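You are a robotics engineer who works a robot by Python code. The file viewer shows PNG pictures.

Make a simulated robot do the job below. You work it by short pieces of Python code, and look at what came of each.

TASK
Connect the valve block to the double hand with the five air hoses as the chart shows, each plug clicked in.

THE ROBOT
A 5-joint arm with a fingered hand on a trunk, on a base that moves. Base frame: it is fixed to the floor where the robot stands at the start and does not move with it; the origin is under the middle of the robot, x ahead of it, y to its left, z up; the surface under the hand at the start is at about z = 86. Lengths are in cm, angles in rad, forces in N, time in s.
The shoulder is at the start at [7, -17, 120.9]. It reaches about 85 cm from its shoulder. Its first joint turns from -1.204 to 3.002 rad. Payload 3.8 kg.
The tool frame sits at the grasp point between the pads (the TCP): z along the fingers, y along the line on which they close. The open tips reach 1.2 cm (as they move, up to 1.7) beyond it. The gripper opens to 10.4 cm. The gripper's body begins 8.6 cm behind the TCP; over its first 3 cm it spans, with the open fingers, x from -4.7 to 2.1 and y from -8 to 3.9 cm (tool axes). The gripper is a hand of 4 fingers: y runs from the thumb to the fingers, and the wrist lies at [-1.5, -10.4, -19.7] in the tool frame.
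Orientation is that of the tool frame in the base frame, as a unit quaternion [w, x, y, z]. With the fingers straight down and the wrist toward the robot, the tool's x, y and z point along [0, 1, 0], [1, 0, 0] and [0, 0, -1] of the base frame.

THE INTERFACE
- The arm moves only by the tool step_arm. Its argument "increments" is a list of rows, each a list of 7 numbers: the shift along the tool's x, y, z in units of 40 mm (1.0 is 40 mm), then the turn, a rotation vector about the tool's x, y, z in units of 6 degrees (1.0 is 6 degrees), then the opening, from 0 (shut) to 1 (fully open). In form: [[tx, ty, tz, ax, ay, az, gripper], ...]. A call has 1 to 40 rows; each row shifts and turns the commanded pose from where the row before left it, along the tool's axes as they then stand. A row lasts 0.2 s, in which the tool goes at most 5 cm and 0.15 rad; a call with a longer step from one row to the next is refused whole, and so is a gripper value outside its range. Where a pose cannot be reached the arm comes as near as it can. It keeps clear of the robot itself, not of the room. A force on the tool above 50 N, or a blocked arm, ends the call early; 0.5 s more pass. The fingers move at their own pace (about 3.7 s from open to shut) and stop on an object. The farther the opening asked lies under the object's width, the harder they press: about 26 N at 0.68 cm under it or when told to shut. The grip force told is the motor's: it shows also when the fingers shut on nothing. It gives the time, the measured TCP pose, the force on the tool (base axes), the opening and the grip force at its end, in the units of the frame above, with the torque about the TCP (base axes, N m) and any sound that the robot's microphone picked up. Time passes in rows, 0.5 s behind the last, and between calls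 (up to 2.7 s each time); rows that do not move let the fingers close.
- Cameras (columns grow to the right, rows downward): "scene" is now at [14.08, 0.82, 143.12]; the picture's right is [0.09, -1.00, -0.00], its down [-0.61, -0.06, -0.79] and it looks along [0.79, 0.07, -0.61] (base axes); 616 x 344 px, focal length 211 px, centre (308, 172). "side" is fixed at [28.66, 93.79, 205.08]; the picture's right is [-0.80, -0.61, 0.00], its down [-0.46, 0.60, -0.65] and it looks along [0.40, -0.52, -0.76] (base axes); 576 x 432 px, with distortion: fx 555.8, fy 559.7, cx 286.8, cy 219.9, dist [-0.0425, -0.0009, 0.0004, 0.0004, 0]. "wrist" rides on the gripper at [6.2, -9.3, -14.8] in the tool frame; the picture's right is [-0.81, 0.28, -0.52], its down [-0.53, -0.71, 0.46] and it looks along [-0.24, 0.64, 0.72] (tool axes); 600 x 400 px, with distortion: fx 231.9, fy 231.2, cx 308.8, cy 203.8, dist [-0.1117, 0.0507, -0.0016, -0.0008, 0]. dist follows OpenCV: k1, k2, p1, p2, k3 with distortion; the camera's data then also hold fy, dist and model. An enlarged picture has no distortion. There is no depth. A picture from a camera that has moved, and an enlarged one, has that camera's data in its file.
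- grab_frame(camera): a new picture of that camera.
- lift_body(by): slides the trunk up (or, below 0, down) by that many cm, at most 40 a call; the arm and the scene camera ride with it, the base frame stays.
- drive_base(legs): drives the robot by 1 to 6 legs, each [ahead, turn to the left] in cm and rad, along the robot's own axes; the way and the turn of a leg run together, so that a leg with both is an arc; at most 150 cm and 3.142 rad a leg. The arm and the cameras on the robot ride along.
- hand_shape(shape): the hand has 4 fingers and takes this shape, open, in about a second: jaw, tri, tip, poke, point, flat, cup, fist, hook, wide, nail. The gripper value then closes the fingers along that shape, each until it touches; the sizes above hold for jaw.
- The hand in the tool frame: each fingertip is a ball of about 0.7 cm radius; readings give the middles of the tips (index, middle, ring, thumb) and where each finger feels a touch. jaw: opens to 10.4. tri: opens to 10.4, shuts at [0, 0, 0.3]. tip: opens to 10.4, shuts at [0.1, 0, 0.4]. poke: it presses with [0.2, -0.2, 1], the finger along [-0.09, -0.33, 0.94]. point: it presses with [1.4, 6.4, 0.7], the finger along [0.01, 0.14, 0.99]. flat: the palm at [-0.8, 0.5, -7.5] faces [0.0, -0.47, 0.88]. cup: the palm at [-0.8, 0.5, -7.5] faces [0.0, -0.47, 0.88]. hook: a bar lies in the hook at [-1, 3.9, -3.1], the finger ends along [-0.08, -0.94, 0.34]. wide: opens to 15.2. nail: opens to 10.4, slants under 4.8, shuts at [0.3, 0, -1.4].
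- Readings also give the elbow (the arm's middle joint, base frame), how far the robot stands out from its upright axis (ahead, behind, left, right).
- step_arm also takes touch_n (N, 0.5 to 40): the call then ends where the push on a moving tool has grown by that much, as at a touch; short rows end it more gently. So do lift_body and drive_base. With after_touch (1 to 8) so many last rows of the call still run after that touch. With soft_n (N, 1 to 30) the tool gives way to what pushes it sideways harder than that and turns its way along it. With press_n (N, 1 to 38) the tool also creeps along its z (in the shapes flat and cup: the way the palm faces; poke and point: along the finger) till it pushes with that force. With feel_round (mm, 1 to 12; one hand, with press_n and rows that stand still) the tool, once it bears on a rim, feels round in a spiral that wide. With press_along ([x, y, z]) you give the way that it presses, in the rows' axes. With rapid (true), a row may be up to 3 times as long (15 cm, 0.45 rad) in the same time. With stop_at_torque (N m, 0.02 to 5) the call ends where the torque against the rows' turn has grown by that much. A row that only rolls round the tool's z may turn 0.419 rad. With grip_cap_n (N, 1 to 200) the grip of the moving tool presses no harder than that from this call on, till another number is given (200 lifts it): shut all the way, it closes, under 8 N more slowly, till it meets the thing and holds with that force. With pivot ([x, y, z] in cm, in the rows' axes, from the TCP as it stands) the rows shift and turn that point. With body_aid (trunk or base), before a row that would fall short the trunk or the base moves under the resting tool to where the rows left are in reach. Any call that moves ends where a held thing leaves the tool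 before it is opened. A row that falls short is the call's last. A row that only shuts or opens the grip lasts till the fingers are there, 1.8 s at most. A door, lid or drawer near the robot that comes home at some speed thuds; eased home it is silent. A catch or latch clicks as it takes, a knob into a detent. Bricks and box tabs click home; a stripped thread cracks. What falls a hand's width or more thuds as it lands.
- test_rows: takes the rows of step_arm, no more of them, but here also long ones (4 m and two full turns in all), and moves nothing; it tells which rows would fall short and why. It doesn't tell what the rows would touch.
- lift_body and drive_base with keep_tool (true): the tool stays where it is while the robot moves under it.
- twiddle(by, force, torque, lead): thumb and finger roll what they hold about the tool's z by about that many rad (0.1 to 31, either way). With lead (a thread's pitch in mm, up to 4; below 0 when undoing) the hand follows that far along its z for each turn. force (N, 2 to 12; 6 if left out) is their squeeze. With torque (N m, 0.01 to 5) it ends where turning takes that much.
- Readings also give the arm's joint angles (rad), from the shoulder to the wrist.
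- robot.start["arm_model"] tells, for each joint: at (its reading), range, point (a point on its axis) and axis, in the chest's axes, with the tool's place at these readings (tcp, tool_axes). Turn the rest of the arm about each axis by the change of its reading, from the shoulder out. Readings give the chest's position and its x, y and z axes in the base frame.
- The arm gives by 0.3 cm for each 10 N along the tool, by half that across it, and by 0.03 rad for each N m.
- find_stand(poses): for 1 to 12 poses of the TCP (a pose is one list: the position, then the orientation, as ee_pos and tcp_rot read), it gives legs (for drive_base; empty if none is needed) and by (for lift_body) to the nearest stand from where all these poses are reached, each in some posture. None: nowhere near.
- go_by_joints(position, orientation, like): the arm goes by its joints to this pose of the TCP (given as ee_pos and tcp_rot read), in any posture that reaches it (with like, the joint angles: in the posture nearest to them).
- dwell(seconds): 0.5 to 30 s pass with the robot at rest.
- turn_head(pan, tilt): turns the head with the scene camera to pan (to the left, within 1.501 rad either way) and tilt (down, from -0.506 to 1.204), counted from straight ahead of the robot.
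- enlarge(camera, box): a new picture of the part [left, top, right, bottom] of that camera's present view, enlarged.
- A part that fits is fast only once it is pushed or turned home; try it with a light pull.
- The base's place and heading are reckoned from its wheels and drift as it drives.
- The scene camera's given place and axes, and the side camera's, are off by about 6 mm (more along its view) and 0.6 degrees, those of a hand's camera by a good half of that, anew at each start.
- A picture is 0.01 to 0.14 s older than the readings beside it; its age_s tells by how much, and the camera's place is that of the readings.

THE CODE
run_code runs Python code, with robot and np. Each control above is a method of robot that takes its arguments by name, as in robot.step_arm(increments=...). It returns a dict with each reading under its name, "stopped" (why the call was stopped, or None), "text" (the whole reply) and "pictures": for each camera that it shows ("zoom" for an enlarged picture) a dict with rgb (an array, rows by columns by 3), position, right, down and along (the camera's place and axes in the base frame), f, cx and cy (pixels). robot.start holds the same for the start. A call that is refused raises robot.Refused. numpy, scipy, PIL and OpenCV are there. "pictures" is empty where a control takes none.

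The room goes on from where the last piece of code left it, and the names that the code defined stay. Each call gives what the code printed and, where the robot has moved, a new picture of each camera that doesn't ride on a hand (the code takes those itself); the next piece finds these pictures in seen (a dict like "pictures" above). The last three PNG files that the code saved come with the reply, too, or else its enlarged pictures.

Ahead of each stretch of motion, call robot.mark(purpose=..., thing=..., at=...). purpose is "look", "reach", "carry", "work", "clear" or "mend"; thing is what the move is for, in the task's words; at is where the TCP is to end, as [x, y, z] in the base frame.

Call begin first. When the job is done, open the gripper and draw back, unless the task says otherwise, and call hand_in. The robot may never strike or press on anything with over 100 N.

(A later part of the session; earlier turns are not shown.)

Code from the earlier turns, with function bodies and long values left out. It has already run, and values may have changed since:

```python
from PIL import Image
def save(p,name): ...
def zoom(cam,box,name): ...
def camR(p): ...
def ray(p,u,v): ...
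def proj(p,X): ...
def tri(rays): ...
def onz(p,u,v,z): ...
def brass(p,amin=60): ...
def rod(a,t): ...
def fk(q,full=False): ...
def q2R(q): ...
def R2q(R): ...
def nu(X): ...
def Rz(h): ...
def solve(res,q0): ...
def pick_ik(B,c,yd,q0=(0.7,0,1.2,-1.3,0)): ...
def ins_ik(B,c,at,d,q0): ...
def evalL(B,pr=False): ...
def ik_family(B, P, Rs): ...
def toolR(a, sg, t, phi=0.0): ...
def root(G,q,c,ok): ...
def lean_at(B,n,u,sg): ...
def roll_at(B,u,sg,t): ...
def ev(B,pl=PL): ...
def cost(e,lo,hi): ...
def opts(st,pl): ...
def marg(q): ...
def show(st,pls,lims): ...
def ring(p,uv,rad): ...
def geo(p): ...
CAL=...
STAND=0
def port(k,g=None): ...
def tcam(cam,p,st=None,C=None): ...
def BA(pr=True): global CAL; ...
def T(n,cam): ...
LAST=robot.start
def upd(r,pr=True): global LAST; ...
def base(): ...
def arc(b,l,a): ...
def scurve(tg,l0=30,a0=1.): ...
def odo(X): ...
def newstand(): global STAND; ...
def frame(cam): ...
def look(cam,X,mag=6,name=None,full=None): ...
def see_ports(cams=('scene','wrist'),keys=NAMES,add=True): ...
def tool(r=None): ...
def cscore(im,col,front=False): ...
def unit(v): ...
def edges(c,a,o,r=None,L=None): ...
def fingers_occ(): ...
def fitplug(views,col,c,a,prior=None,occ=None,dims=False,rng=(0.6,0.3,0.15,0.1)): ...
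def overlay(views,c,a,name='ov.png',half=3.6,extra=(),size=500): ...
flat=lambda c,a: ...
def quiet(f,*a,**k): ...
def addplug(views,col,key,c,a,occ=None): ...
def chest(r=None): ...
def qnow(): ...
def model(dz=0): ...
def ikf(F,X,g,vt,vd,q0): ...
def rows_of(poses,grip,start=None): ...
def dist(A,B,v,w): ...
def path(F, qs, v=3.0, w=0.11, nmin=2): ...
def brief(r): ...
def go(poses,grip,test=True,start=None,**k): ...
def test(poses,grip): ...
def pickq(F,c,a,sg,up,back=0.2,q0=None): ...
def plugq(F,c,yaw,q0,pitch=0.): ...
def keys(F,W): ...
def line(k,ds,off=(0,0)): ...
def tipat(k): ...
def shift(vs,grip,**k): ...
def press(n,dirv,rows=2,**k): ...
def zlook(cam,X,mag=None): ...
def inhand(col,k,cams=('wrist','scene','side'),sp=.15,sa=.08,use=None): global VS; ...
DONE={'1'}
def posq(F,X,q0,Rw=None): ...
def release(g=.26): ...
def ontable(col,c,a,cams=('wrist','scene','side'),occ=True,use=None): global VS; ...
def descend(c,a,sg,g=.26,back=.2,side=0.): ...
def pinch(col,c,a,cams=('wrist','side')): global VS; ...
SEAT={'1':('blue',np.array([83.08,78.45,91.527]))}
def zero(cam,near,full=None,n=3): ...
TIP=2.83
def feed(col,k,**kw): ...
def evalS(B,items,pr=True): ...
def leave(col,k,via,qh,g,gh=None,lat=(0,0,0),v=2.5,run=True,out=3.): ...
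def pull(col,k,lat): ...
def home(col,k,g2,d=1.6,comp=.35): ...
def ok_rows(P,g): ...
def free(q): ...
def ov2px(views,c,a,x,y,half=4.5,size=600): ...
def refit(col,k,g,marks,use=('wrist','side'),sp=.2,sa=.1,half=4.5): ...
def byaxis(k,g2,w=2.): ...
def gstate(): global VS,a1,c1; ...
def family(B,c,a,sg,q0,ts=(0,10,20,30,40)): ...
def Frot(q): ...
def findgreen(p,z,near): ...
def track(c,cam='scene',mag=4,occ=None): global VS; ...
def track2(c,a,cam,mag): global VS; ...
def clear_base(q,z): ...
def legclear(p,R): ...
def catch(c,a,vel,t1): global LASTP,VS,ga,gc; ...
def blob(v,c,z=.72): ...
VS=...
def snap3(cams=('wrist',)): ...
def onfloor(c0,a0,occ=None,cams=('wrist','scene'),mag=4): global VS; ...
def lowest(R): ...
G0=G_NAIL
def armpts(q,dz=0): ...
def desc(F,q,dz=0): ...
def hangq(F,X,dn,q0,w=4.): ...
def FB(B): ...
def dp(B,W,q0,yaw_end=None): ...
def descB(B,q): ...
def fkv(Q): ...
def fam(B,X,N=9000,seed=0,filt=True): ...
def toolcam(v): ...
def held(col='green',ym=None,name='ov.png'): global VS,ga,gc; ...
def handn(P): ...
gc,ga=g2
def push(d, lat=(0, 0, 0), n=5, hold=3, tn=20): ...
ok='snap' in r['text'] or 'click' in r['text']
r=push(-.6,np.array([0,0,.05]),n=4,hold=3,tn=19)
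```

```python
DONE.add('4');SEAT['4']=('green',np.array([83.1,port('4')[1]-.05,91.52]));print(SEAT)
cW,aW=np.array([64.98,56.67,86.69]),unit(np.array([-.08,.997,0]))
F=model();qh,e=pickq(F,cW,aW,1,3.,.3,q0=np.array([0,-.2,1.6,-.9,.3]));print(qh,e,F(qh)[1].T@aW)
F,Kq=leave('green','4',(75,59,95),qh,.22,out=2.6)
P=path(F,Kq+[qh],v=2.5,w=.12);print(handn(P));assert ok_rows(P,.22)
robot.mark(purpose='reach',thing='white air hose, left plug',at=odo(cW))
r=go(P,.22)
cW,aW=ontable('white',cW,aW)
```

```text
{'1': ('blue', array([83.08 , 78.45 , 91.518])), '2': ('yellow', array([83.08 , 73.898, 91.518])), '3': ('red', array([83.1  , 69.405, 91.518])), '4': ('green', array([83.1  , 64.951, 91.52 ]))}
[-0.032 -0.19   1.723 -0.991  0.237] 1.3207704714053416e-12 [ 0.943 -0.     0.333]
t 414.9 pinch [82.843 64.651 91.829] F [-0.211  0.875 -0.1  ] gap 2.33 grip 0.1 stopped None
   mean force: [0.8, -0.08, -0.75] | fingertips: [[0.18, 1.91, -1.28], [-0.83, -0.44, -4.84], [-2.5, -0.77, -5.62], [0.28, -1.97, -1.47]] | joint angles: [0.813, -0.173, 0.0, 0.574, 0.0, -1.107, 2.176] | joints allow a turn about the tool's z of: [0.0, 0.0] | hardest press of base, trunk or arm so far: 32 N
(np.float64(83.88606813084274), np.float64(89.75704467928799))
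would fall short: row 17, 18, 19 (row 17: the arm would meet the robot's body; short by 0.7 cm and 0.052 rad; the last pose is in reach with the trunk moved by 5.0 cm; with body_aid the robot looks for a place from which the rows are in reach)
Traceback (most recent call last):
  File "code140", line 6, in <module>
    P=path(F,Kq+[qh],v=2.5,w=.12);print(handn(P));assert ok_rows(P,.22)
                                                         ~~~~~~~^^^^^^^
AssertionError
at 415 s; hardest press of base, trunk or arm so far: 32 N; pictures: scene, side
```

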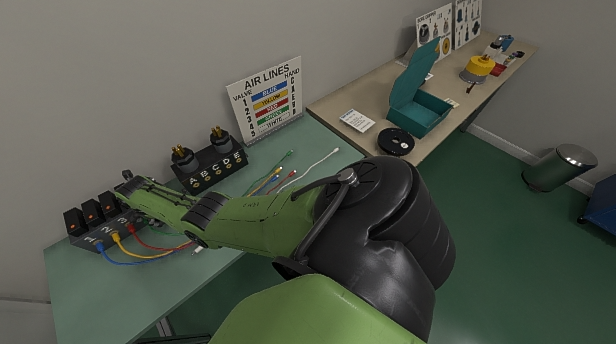

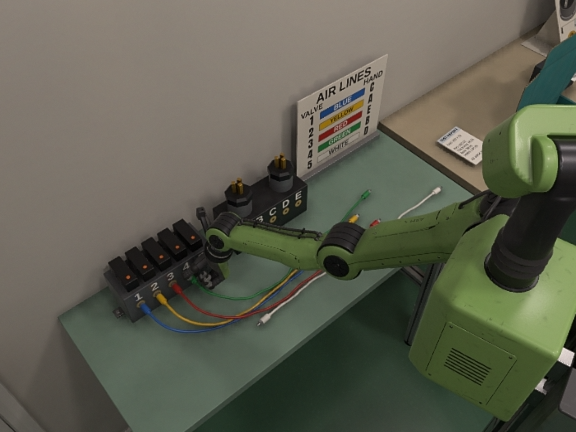

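```python
b=base();B=(b[0],b[1],b[2]+.22,chest()[0][2]);FN=FB(B)
qh,e=pickq(FN,cW,aW,1,3.5,.3,q0=np.array([0,-.1,1.6,-.9,.3]));print(qh,e,FN(qh)[1].T@aW)
F=model();p,R=tool();q1=posq(F,p+R@G0-2.6*R[:,2],qnow());q2=posq(F,np.array([75,55,95.]),q1*.6+qh*.4)
P=path(F,[q1,q2,qh],v=2.5,w=.12);print(handn(P));assert ok_rows(P+[F(pickq(FN,cW,aW,1,0,.3,q0=qh)[0])],.22)
robot.mark(purpose='reach',thing='white air hose, left plug',at=odo(cW))
r=go(P,.22)
r=upd(robot.drive_base(legs=[[0,.22]]),False);brief(r)
newstand(); see_ports(('scene','wrist'),keys='5ABCDE'); BA(False);print(base())
cW,aW=ontable('white',cW,aW)
```

```text
[-0.111  0.044  1.85  -1.038  0.537] 3.2281399256120955e-10 [0.957 0.    0.292]
(np.float64(83.88690036049772), np.float64(89.77933700475126))
every row is in reach
t 418.9 pinch [65.457 45.189 90.076] F [-0.704 -0.067  0.5  ] gap 2.33 grip 0.0 stopped None
   fingertips: [[0.18, 1.91, -1.28], [-0.92, -0.42, -4.67], [-2.5, -0.77, -5.62], [0.28, -1.97, -1.47]] | joint angles: [-0.117, 0.045, 0.0, 1.855, 0.0, -1.037, 0.536] | joints allow a turn about the tool's z of: [0.0, 0.0] | hardest press of base, trunk or arm so far: 32 N
   rows 18 err [-0.34  -0.162 -0.089] [-0.003 -0.004  0.001]
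t 420.2 pinch [64.921 55.942 90.116] F [ 0.228  1.187 -0.4  ] gap 2.33 grip 0.1 stopped None
   fingertips: [[0.18, 1.91, -1.28], [-0.92, -0.42, -4.67], [-2.5, -0.77, -5.62], [0.28, -1.97, -1.47]] | joint angles: [-0.115, 0.045, 0.0, 1.855, 0.0, -1.037, 0.529] | hardest press of base, trunk or arm so far: 32 N
scene [('5', [0.09, -0.06]), ('A', [0.09, -0.05]), ('B', [0.09, -0.04]), ('C', [0.1, -0.04]), ('D', [0.1, -0.04]), ('E', [0.11, -0.03])]
wrist [('5', [0.13, -0.03]), ('A', [0.13, -0.03])]
[16.474 48.016  0.497]
  zero wrist [-0.019  0.001 -0.04 ]
  zero scene [ 0.007 -0.007  0.008]
  zero side [ 0.005  0.007 -0.001]
white c [64.951 56.7   86.711] a [-0.07   0.998 -0.003] r,L 0.757 2.330 [('wrist', 27, 0.009), ('scene', 7, 0.039), ('side', 37, 0.022)]
at 420 s; hardest press of base, trunk or arm so far: 32 N; pictures: scene, side, ov.png
```

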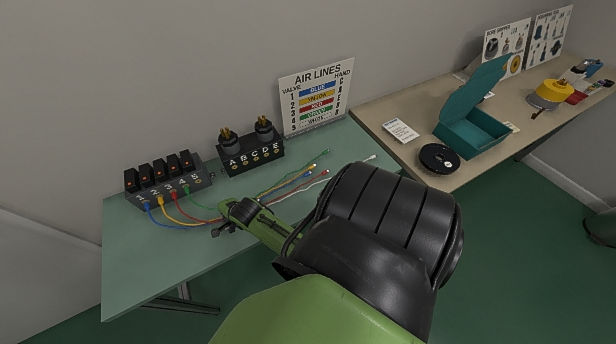

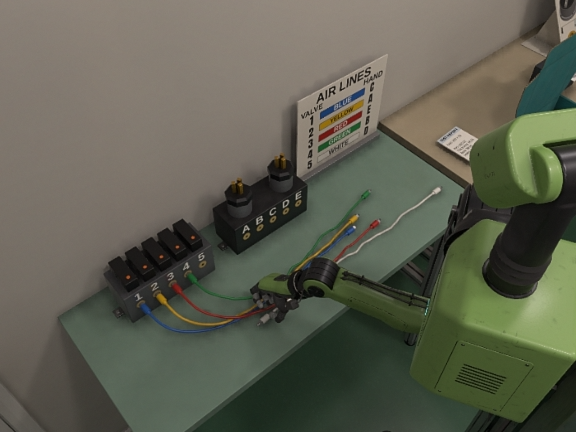

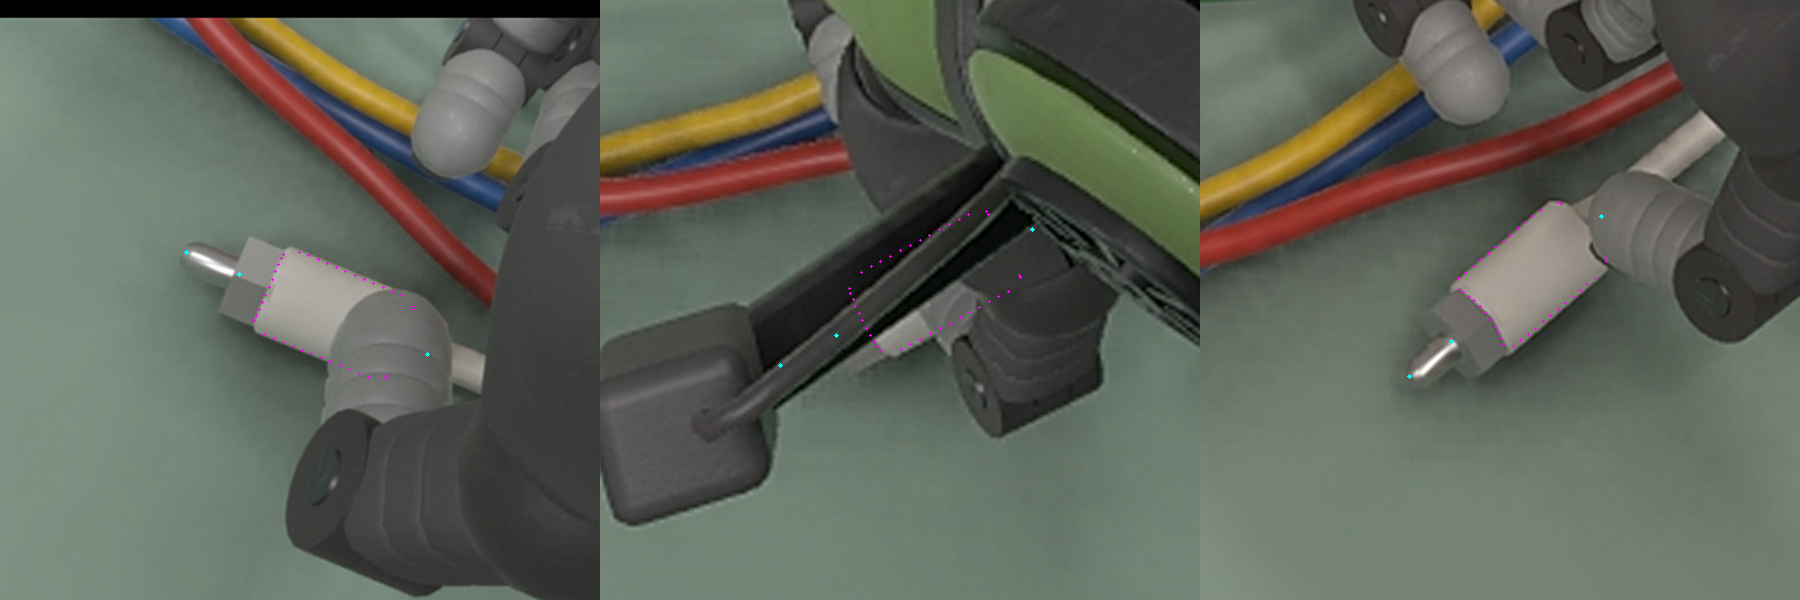

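```python
def ovz(c,a,x,y,z,half=5):
    o_,d_=ov2px(VS,c,a,x,y,half);return o_+d_*(z-o_[2])/d_[2]
yd=np.cross([0,0,-1.],aW)
for z in (86.25,86.7):
    print(z,[(round((X-cW)@aW,2),round((X-cW)@yd,2)) for X in [ovz(cW,aW,x,y,z) for x,y in [(250,70),(340,150),(420,225),(480,280),(1300,215),(1420,175),(1550,140),(1650,95)]]])
```

```text
86.25 [(np.float64(3.15), np.float64(4.35)), (np.float64(0.95), np.float64(3.45)), (np.float64(-0.94), np.float64(2.6)), (np.float64(-2.29), np.float64(2.02)), (np.float64(1.72), np.float64(3.76)), (np.float64(-0.25), np.float64(2.92)), (np.float64(-2.29), np.float64(1.89)), (np.float64(-4.11), np.float64(1.35))]
86.7 [(np.float64(3.1), np.float64(4.01)), (np.float64(0.96), np.float64(3.13)), (np.float64(-0.89), np.float64(2.3)), (np.float64(-2.21), np.float64(1.73)), (np.float64(1.88), np.float64(3.54)), (np.float64(-0.08), np.float64(2.71)), (np.float64(-2.11), np.float64(1.68)), (np.float64(-3.92), np.float64(1.14))]
at 420 s; hardest press of base, trunk or arm so far: 32 N; pictures: none, as the robot has not moved
```

```python
def descend(c,a,sg,g=.2,back=.3,side=0.,up=.28):
    F=model();p,R=tool();h0=(p+R@G0)[2]-c[2];cc=c+side*np.cross([0,0,-1.],sg*a);q=qnow();P=[]
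    for h in (3.5,3,2.5,2.0,1.5,1.05,0.7,0.45,up):
        if h<h0-.25: q,e=pickq(F,cc,a,sg,h,back,q0=q);P.append(F(q))
    print('ik',q,e);return go(P,g,touch_n=2.5)
def grab(col,c,a,cap=200):
    global gc,ga
    r=upd(robot.step_arm(increments=[[0,0,0,0,0,0,0.]]*2,grip_cap_n=cap),False);brief(r);p,R=tool();gc,ga=R.T@(c-p),R.T@a;gc[1]=-.17;held(col)
r=descend(cW,aW,1,.19,.35,-.0)
p,R=tool();d_=cW-(p+R@G0);print(d_@aW,d_@R[:,1],d_[2])
if d_[2]>-.5: grab('white',cW,aW);look('side',cW,12,name='s1')
```

```text
ik [-0.111  0.037  1.738 -0.921  0.548] 4.698923508424488e-14
t 422.4 pinch [65.019 56.398 86.972] F [-0.602  0.779  0.9  ] gap 2.07 grip 0.0 stopped None
   fingertips: [[0.37, 1.66, -1.38], [-0.92, -0.42, -4.67], [-2.47, -0.68, -5.55], [0.2, -1.86, -1.51]] | joint angles: [-0.11, 0.038, 0.0, 1.738, 0.0, -0.92, 0.548] | joints allow a turn about the tool's z of: [0.0, 0.0] | hardest press of base, trunk or arm so far: 32 N
   rows 8 err [ 0.047  0.041 -0.02 ] [-0.004 -0.003  0.003]
0.3067503248432273 -0.04639526519749077 -0.261543661813775
t 423.9 pinch [65.164 56.223 87.102] F [ 1.062 -0.975  3.4  ] gap 0.78 grip 26.3 stopped None
   mean force: [0.47, -0.26, 2.32] | fingertips: [[0.38, 1.05, -1.28], [-0.81, -0.41, -5.41], [-2.52, -0.68, -6.37], [0.29, -1.3, -1.53]] | touch: [[0.12, 0.64, -0.84], -, -, [0.28, -0.86, -0.9]] | joint angles: [-0.112, 0.04, 0.0, 1.742, 0.0, -0.922, 0.548] | joints allow a turn about the tool's z of: [0.0, 0.0] | hardest press of base, trunk or arm so far: 32 N
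held [ 0.693 -0.128 -1.057] [0.948 0.02  0.318] lean 19 ahead 0.45 out 0.22
at 424 s; hardest press of base, trunk or arm so far: 32 N; pictures: scene, side, ov.png, s1.png
```

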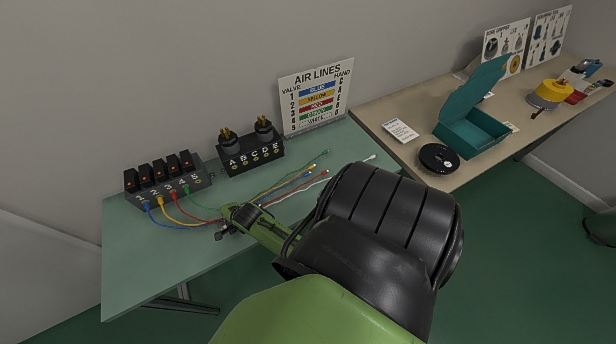

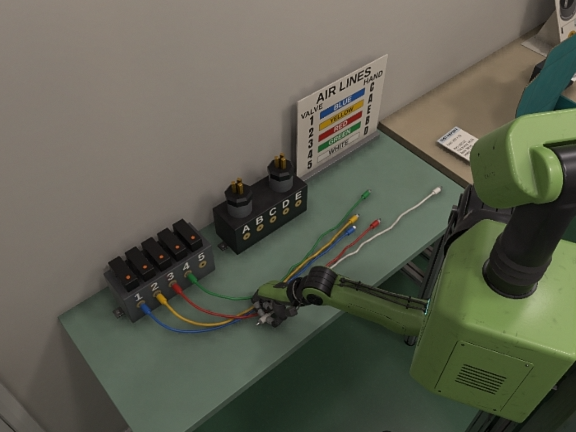

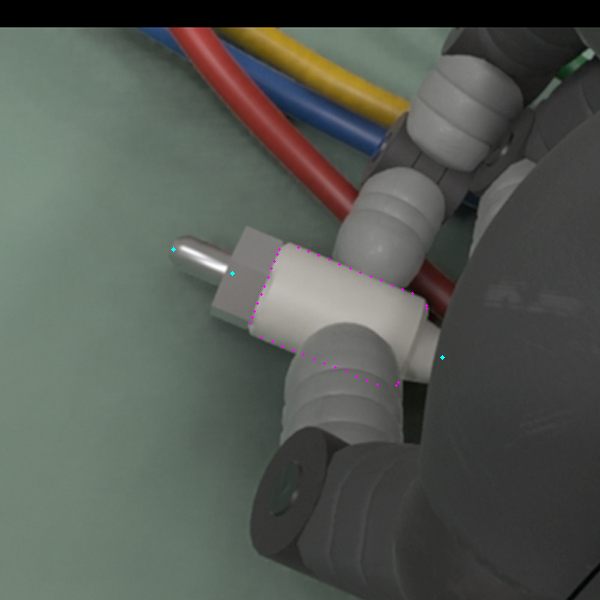

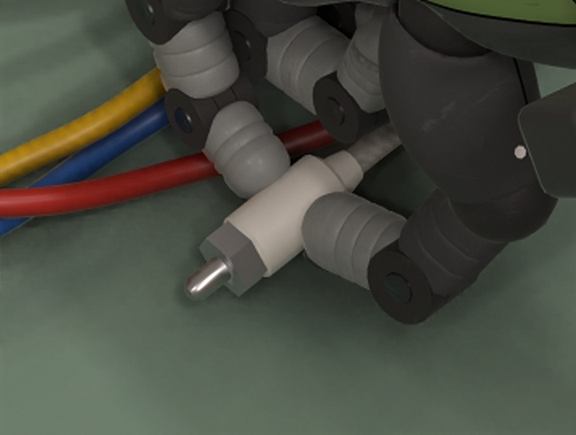

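```python
robot.mark(purpose='carry',thing='white air hose plug to valve port 5',at=odo(port('5')-[4.3,0,0]))
gc=np.array([.62,-.17,-.95]);F=model();p,R=tool();c=p+R@gc;y0=np.degrees(np.arctan2(aW[1],aW[0]))
Ks=[posq(F,p+R@G0+[0,0,2.2],qnow())]+keys(F,[((69,58.5,94),62),((76.5,60.3,93),15),(port('5')-[TIP+1.3,0,0],0)])
P=path(F,Ks,v=2.,w=.1);print(handn(P));assert handn(P)[0]<84.3 and ok_rows(P,0.)
r=go(P,0.);held('white',name='ov0.png');g2=inhand('white','5')
```

```text
[ 0.179  0.049  1.755 -1.576  1.134] roll 24
[ 0.372  0.046  1.439 -1.545  1.979] roll 39
[ 0.477  0.057  1.211 -1.411  2.242] roll 43
(np.float64(81.35541750968491), np.float64(87.83505654974323))
every row is in reach
t 428.8 pinch [80.192 60.549 91.699] F [ 0.46  -0.196  0.3  ] gap 0.67 grip 11.9 stopped None
   fingertips: [[0.41, 1.04, -1.15], [-0.84, -0.19, -5.97], [-2.5, -0.45, -6.59], [0.29, -1.3, -1.53]] | touch: [[0.2, 0.65, -0.96], -, -, [0.45, -0.84, -1.09]] | joint angles: [0.476, 0.054, 0.0, 1.211, 0.0, -1.408, 2.243] | joints allow a turn about the tool's z of: [0.0, 0.0] | hardest press of base, trunk or arm so far: 32 N
   rows 22 err [-0.125  0.376  0.021] [ 0.001 -0.001  0.003]
held [ 0.646 -0.101 -0.921] [ 0.966 -0.06   0.252] lean 15 ahead 0.39 out 0.33
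  zero wrist [0.076 0.062 0.027]
  zero scene [ 0.005 -0.016  0.008]
  zero side [0.002 0.001 0.001]
white c [80.669 60.71  91.401] a [ 0.994 -0.002  0.108] r,L 0.726 2.330 [('wrist', 18, 0.008), ('scene', 5, 0.03), ('side', 6, 0.012)]
in tool [ 0.547  0.047 -0.989] [ 0.97  -0.05   0.239] was [ 0.646 -0.101 -0.921] [ 0.966 -0.06   0.252] 
 tip-port [-1.517  0.201  0.187]
at 429 s; hardest press of base, trunk or arm so far: 32 N; pictures: scene, side, ov0.png, ov.png
```

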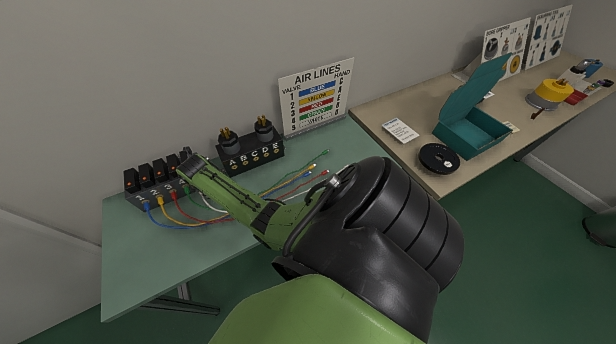

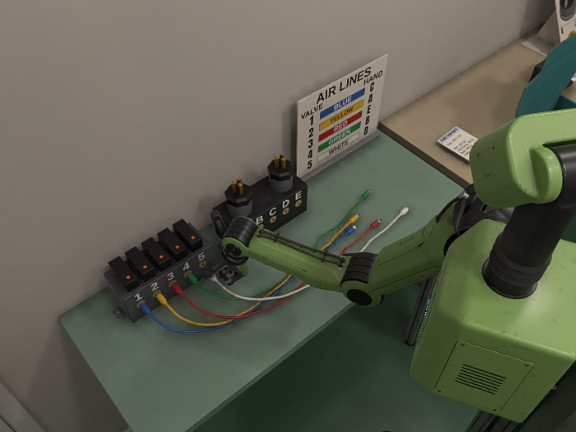

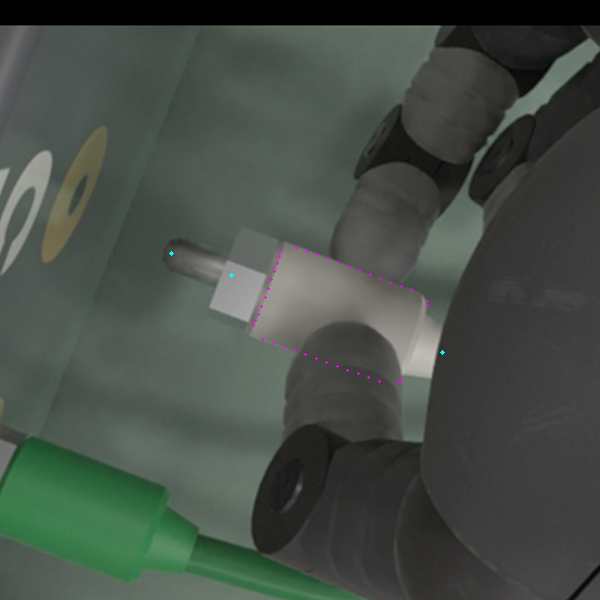

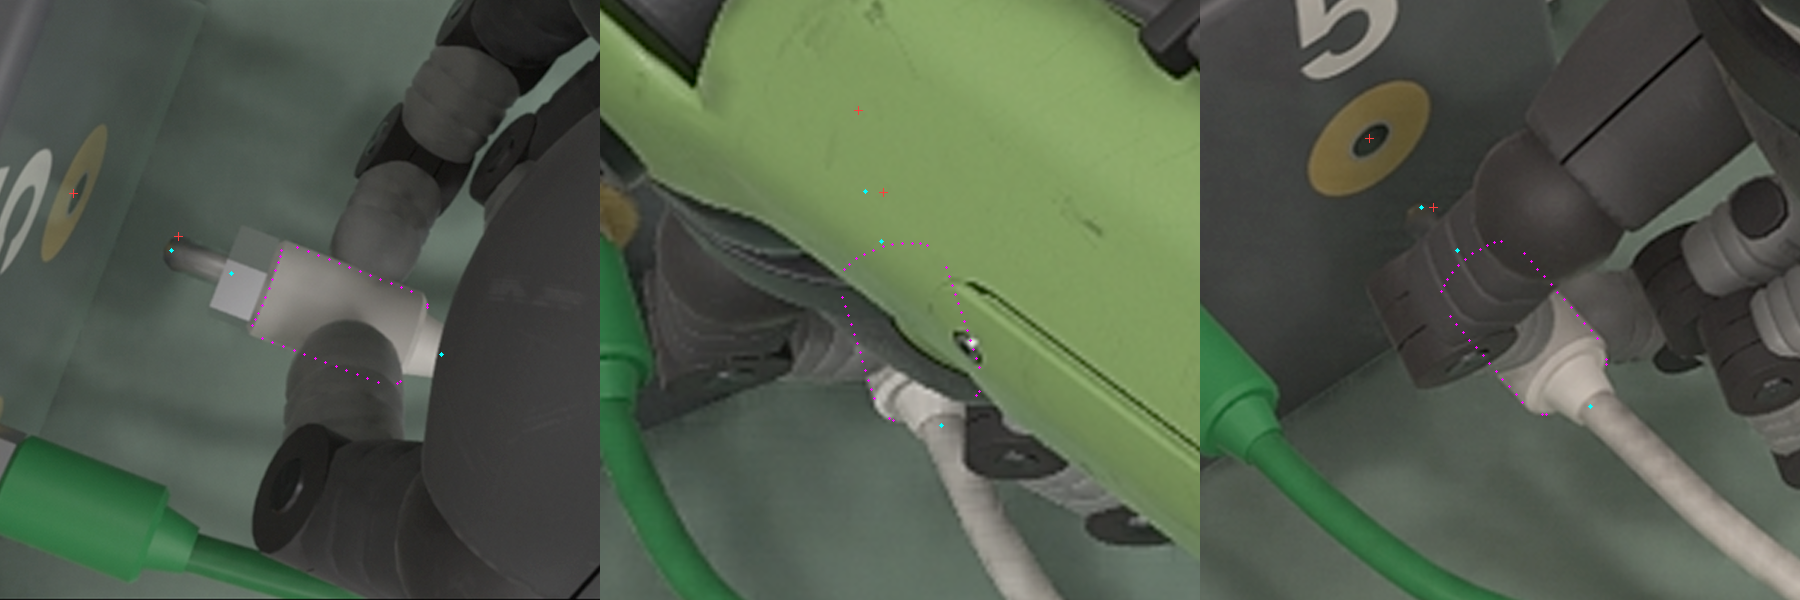

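```python
im=Image.open('ov.png');a_=np.asarray(im).astype(float)
def crop(x0,y0,w=150,g=.55): return Image.fromarray((255*(a_[y0:y0+w,x0:x0+w]/255)**g).astype('uint8')).resize((600,600),Image.BICUBIC)
o_=Image.new('RGB',(1800,600));o_.paste(crop(130,190),(0,0));o_.paste(crop(1350,150),(600,0));o_.paste(crop(1490,300),(1200,0));o_.save('c.png')
```

```text
at 429 s; hardest press of base, trunk or arm so far: 32 N; pictures: c.png
```

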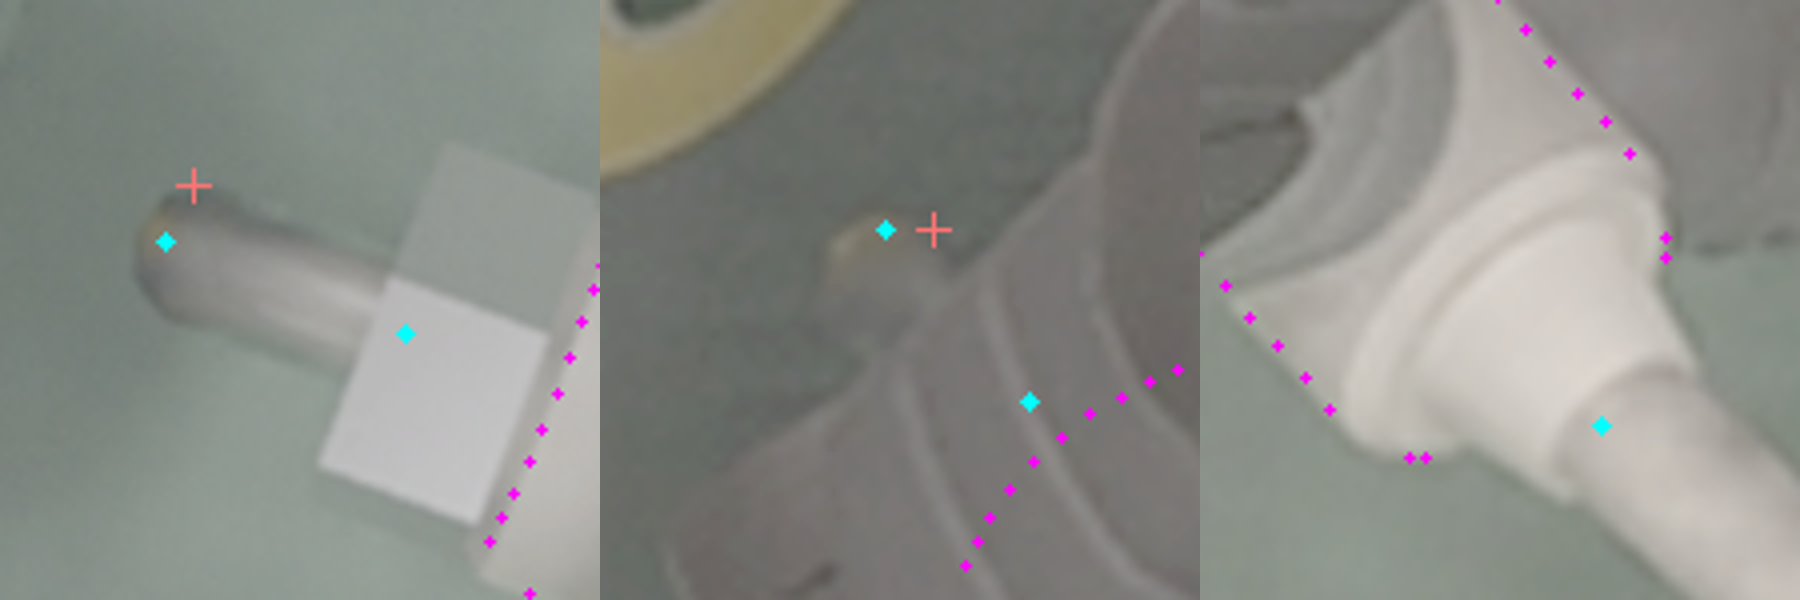

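```python
g3=refit('white','5',g2,[(180.7,254.5,2.55),(1421.7,219.5,2.55),(1597,408,-1.78),(1565.7,376.2,-1.165)])
```

```text
white c [80.648 60.707 91.348] a [0.997 0.02  0.074] r,L 0.726 2.330 [('wrist', 18, 0.007), ('side', 6, 0.03)]
c [80.648 60.707 91.348] a [0.997 0.02  0.074] in tool [ 0.514  0.085 -0.96 ] [ 0.96  -0.043  0.278] 
 tip-port [-1.53   0.262  0.036]
at 429 s; hardest press of base, trunk or arm so far: 32 N; pictures: ov.png
```

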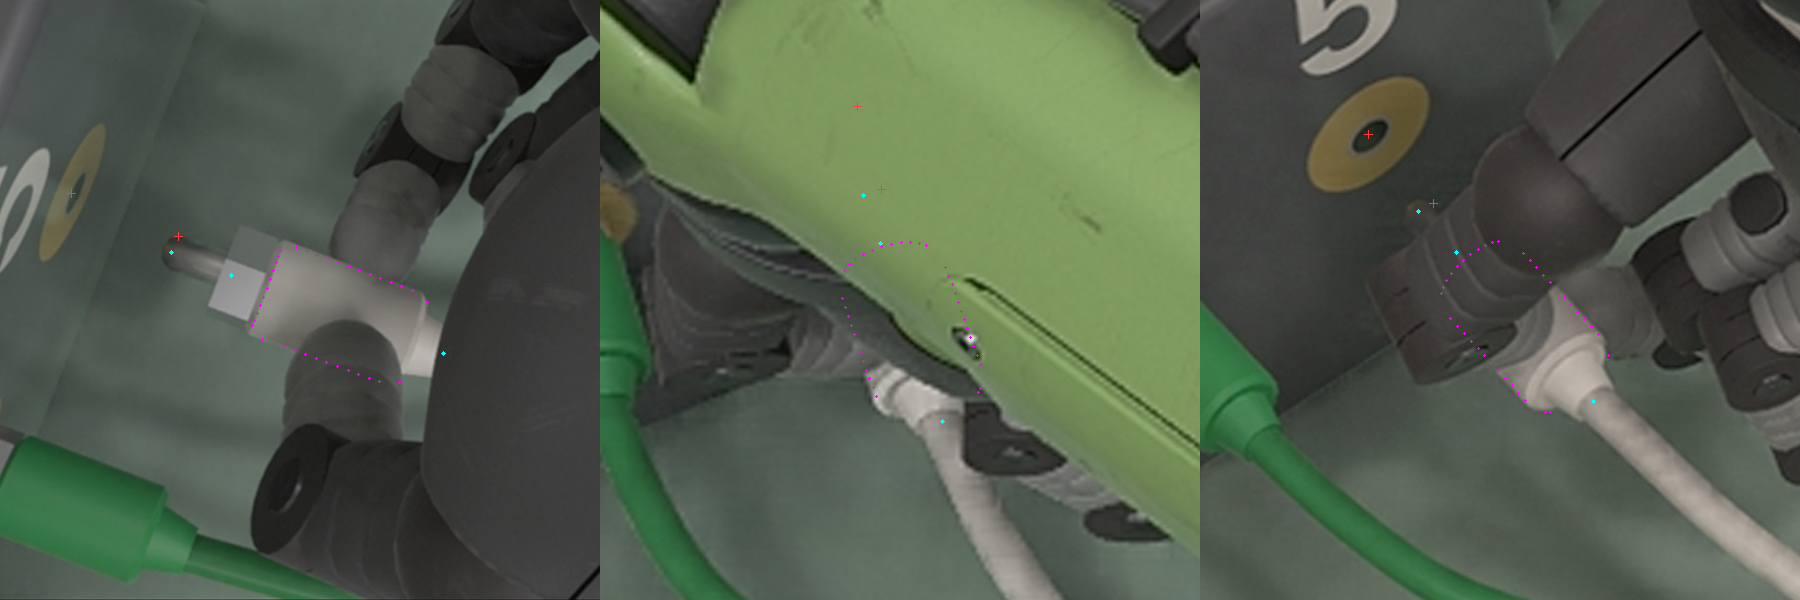

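```python
gc,ga=g3
g2=feed('white','5',cams=('wrist','side'))
```

```text
t 431.8 pinch [81.853 60.274 91.779] F [-0.206  2.523  2.1  ] gap 0.58 grip 25.3 stopped stopped in row 11: the force on the tool changed by as much as was asked; the commanded pose now lies on the row's line, as far along as the tool got
   fingertips: [[0.28, 0.93, -1.12], [-0.84, -0.19, -5.97], [-2.5, -0.45, -6.59], [0.29, -1.3, -1.53]] | touch: [[0.16, 0.5, -0.9], -, -, [0.39, -0.93, -0.95]] | joint angles: [0.597, 0.066, 0.0, 1.035, 0.0, -1.443, 2.244] | joints allow a turn about the tool's z of: [0.0, 0.0] | hardest press of base, trunk or arm so far: 32 N | stopped in row 11: the force on the tool changed by as much as was asked; the commanded pose now lies on the row's line, as far along as the tool got
   rows 12 err [-0.74  -0.097 -0.133] [-0.     0.002  0.003]
tip by arm [ 0.114 -0.087 -0.138]
green c [83.084 64.965 91.518] a [1.    0.026 0.   ] r,L 0.723 2.330 [('wrist', 36, 0.006)]
  zero wrist [ 0.012 -0.017  0.002]
green c [83.147 64.946 91.52 ] a [1.    0.021 0.   ] r,L 0.725 2.330 [('side', 39, 0.008)]
  zero side [-0.044  0.015 -0.   ]
white c [82.417 60.563 91.689] a [ 1.    -0.022 -0.001] r,L 0.726 2.330 [('wrist', 16, 0.006), ('side', 5, 0.013)]
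in tool [ 0.665 -0.235 -1.05 ] [ 0.965 -0.024  0.262] was [ 0.514  0.085 -0.96 ] [ 0.96  -0.043  0.278] 
 tip-port [ 0.246 -0.002  0.164]
at 432 s; hardest press of base, trunk or arm so far: 32 N; pictures: scene, side, ov.png
```

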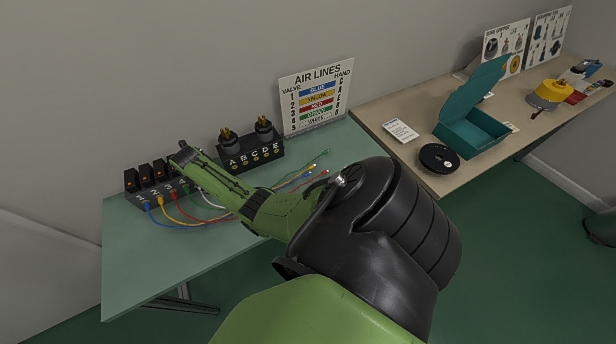

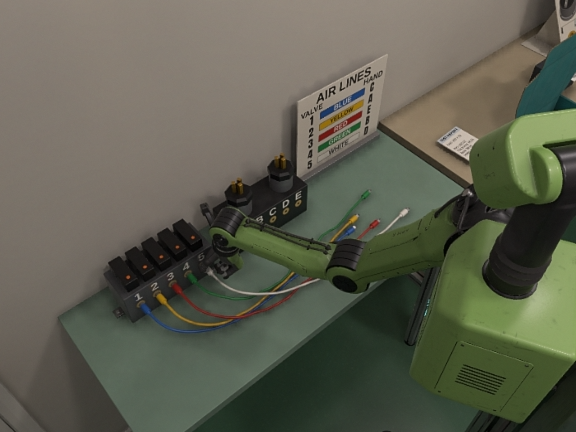

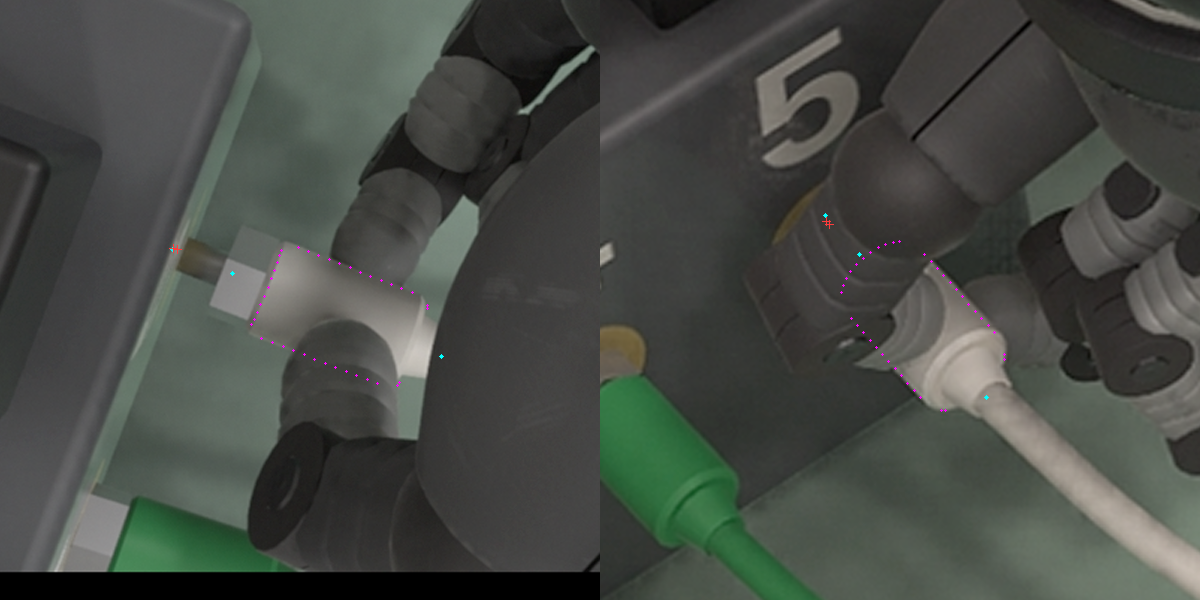

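```python
def meanF(r): return Rz(CAL['st'][STAND][2])@r.get('mean force',r['force'])
def clicked(r): return 'snap' in r['text'] or 'click' in r['text']
def seat(col,k,lat=(0,0,0),d1=.65,d2=.6):
    r=push(d1,np.array(lat),hold=2);f=meanF(r)
    if not clicked(r):
        if np.hypot(*f[1:])>3.5 or r['stopped']: print('look first');return False
        r=push(d2,np.r_[0,f[1:]*.015],hold=2)
    if not clicked(r): print('no snap');return False
    robot.mark(purpose='work',thing=f'light pull on {col} plug in port {k}',at=LAST['ee_pos']);f=meanF(r)
    push(-(4.5-f[0])/25,np.r_[0,f[1:]*.015],n=4,hold=3,tn=25);return True
ok=seat('white','5',(0,.03,-.03))
g2=inhand('white','5',cams=('wrist','side'),sp=.3)
```

```text
t 433.3 pinch [82.272 60.306 91.833] F [-9.376  2.133  1.8  ] gap 0.58 grip 26.2 stopped None
   mean force: [-7.94, 4.13, 2.06] | fingertips: [[0.28, 0.93, -1.12], [-0.84, -0.19, -5.97], [-2.5, -0.45, -6.59], [0.29, -1.3, -1.53]] | touch: [[0.1, 0.48, -0.88], -, -, [0.58, -0.87, -0.95]] | joint angles: [0.614, 0.068, 0.0, 0.998, 0.0, -1.429, 2.243] | joints allow a turn about the tool's z of: [0.0, 0.0] | hardest press of base, trunk or arm so far: 32 N
   rows 7 err [-0.235  0.001  0.082] [ 0.     0.005 -0.001]
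   meanF table [-8.694  2.124  2.06 ] tool [-8.432 -2.563 -2.585]
t 434.9 pinch [82.771 60.103 91.728] F [-8.184  2.733  1.6  ] gap 0.57 grip 26.5 stopped None
   mean force: [-8.47, 4.37, 1.96] | fingertips: [[0.3, 0.99, -1.26], [-0.84, -0.19, -5.97], [-2.5, -0.45, -6.59], [0.18, -1.31, -1.49]] | touch: [[0.07, 0.63, -1.0], -, -, [0.34, -0.9, -0.96]] | joint angles: [0.639, 0.073, 0.0, 0.956, 0.0, -1.417, 2.238] | joints allow a turn about the tool's z of: [0.0, 0.0] | heard: snap | hardest press of base, trunk or arm so far: 32 N
   rows 7 err [-0.106 -0.239 -0.139] [-0.002  0.004  0.001]
   meanF table [-9.266  2.232  1.96 ] tool [-9.031 -2.539 -2.583]
t 436.5 pinch [82.76  60.303 91.725] F [-0.531  0.488  0.6  ] gap 0.57 grip 25.9 stopped None
   mean force: [-0.84, 1.18, 1.07] | fingertips: [[0.31, 1.09, -1.14], [-0.84, -0.19, -5.97], [-2.5, -0.45, -6.59], [0.22, -1.31, -1.51]] | touch: [[0.2, 0.48, -0.85], -, -, [0.41, -0.9, -1.03]] | joint angles: [0.628, 0.07, 0.0, 0.979, 0.0, -1.424, 2.239] | joints allow a turn about the tool's z of: [0.0, 0.0] | hardest press of base, trunk or arm so far: 32 N
   rows 7 err [ 0.542  0.168 -0.032] [-0.    -0.002 -0.001]
   meanF table [-1.096  0.947  1.07 ] tool [-1.061 -1.363 -0.511]
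green c [83.088 64.859 91.518] a [1.    0.026 0.   ] r,L 0.724 2.330 [('wrist', 32, 0.006)]
  zero wrist [0.033 0.087 0.002]
green c [83.144 64.947 91.52 ] a [1.    0.022 0.   ] r,L 0.725 2.330 [('side', 39, 0.006)]
  zero side [-0.042  0.013 -0.   ]
white c [83.659 60.537 91.438] a [ 1.     0.011 -0.018] r,L 0.725 2.330 [('wrist', 20, 0.006), ('side', 2, 0.008)]
in tool [ 0.965 -0.083 -0.851] [ 0.956 -0.042  0.29 ] was [ 0.514  0.085 -0.96 ] [ 0.96  -0.043  0.278] 
 tip-port [ 1.488  0.065 -0.133]
at 437 s; hardest press of base, trunk or arm so far: 32 N; pictures: scene, side, ov.png
```

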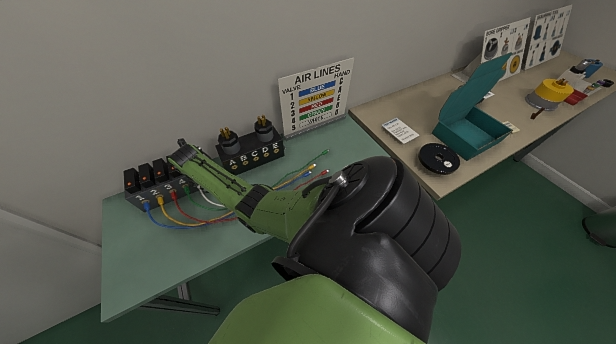

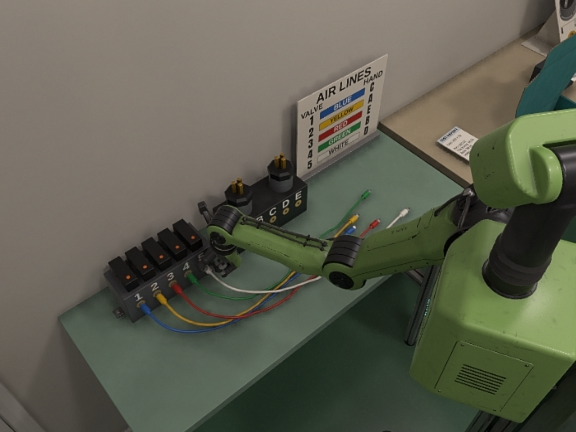

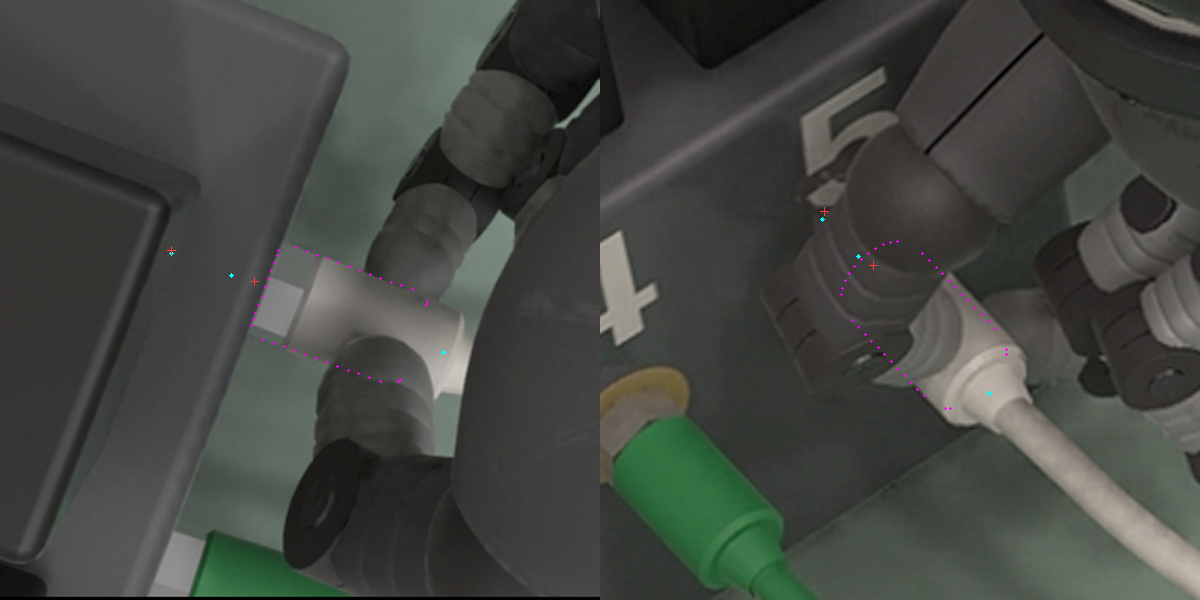

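```python
pull('white','5',np.zeros(3));print(meanF(LAST))
ps=look('side',[73,12,86.7],5,name='s1');pc=look('scene',[73,12,86.7],6,name='s2')
look('side',[83,62,91.5],10,name='s3');
```

```text
t 438.1 pinch [82.585 60.328 91.81 ] F [ 3.737  0.297 -0.3  ] gap 0.56 grip 25.5 stopped None
   mean force: [3.26, -0.39, 0.13] | fingertips: [[0.28, 0.98, -1.31], [-0.84, -0.19, -5.97], [-2.5, -0.45, -6.59], [0.45, -1.26, -1.5]] | touch: [[0.21, 0.45, -0.91], -, -, [0.42, -0.79, -1.01]] | joint angles: [0.621, 0.068, 0.0, 0.997, 0.0, -1.431, 2.241] | joints allow a turn about the tool's z of: [0.0, 0.0] | hardest press of base, trunk or arm so far: 32 N
[3.259 0.396 0.13 ]
at 438 s; hardest press of base, trunk or arm so far: 32 N; pictures: scene, side, s1.png, s2.png, s3.png
```

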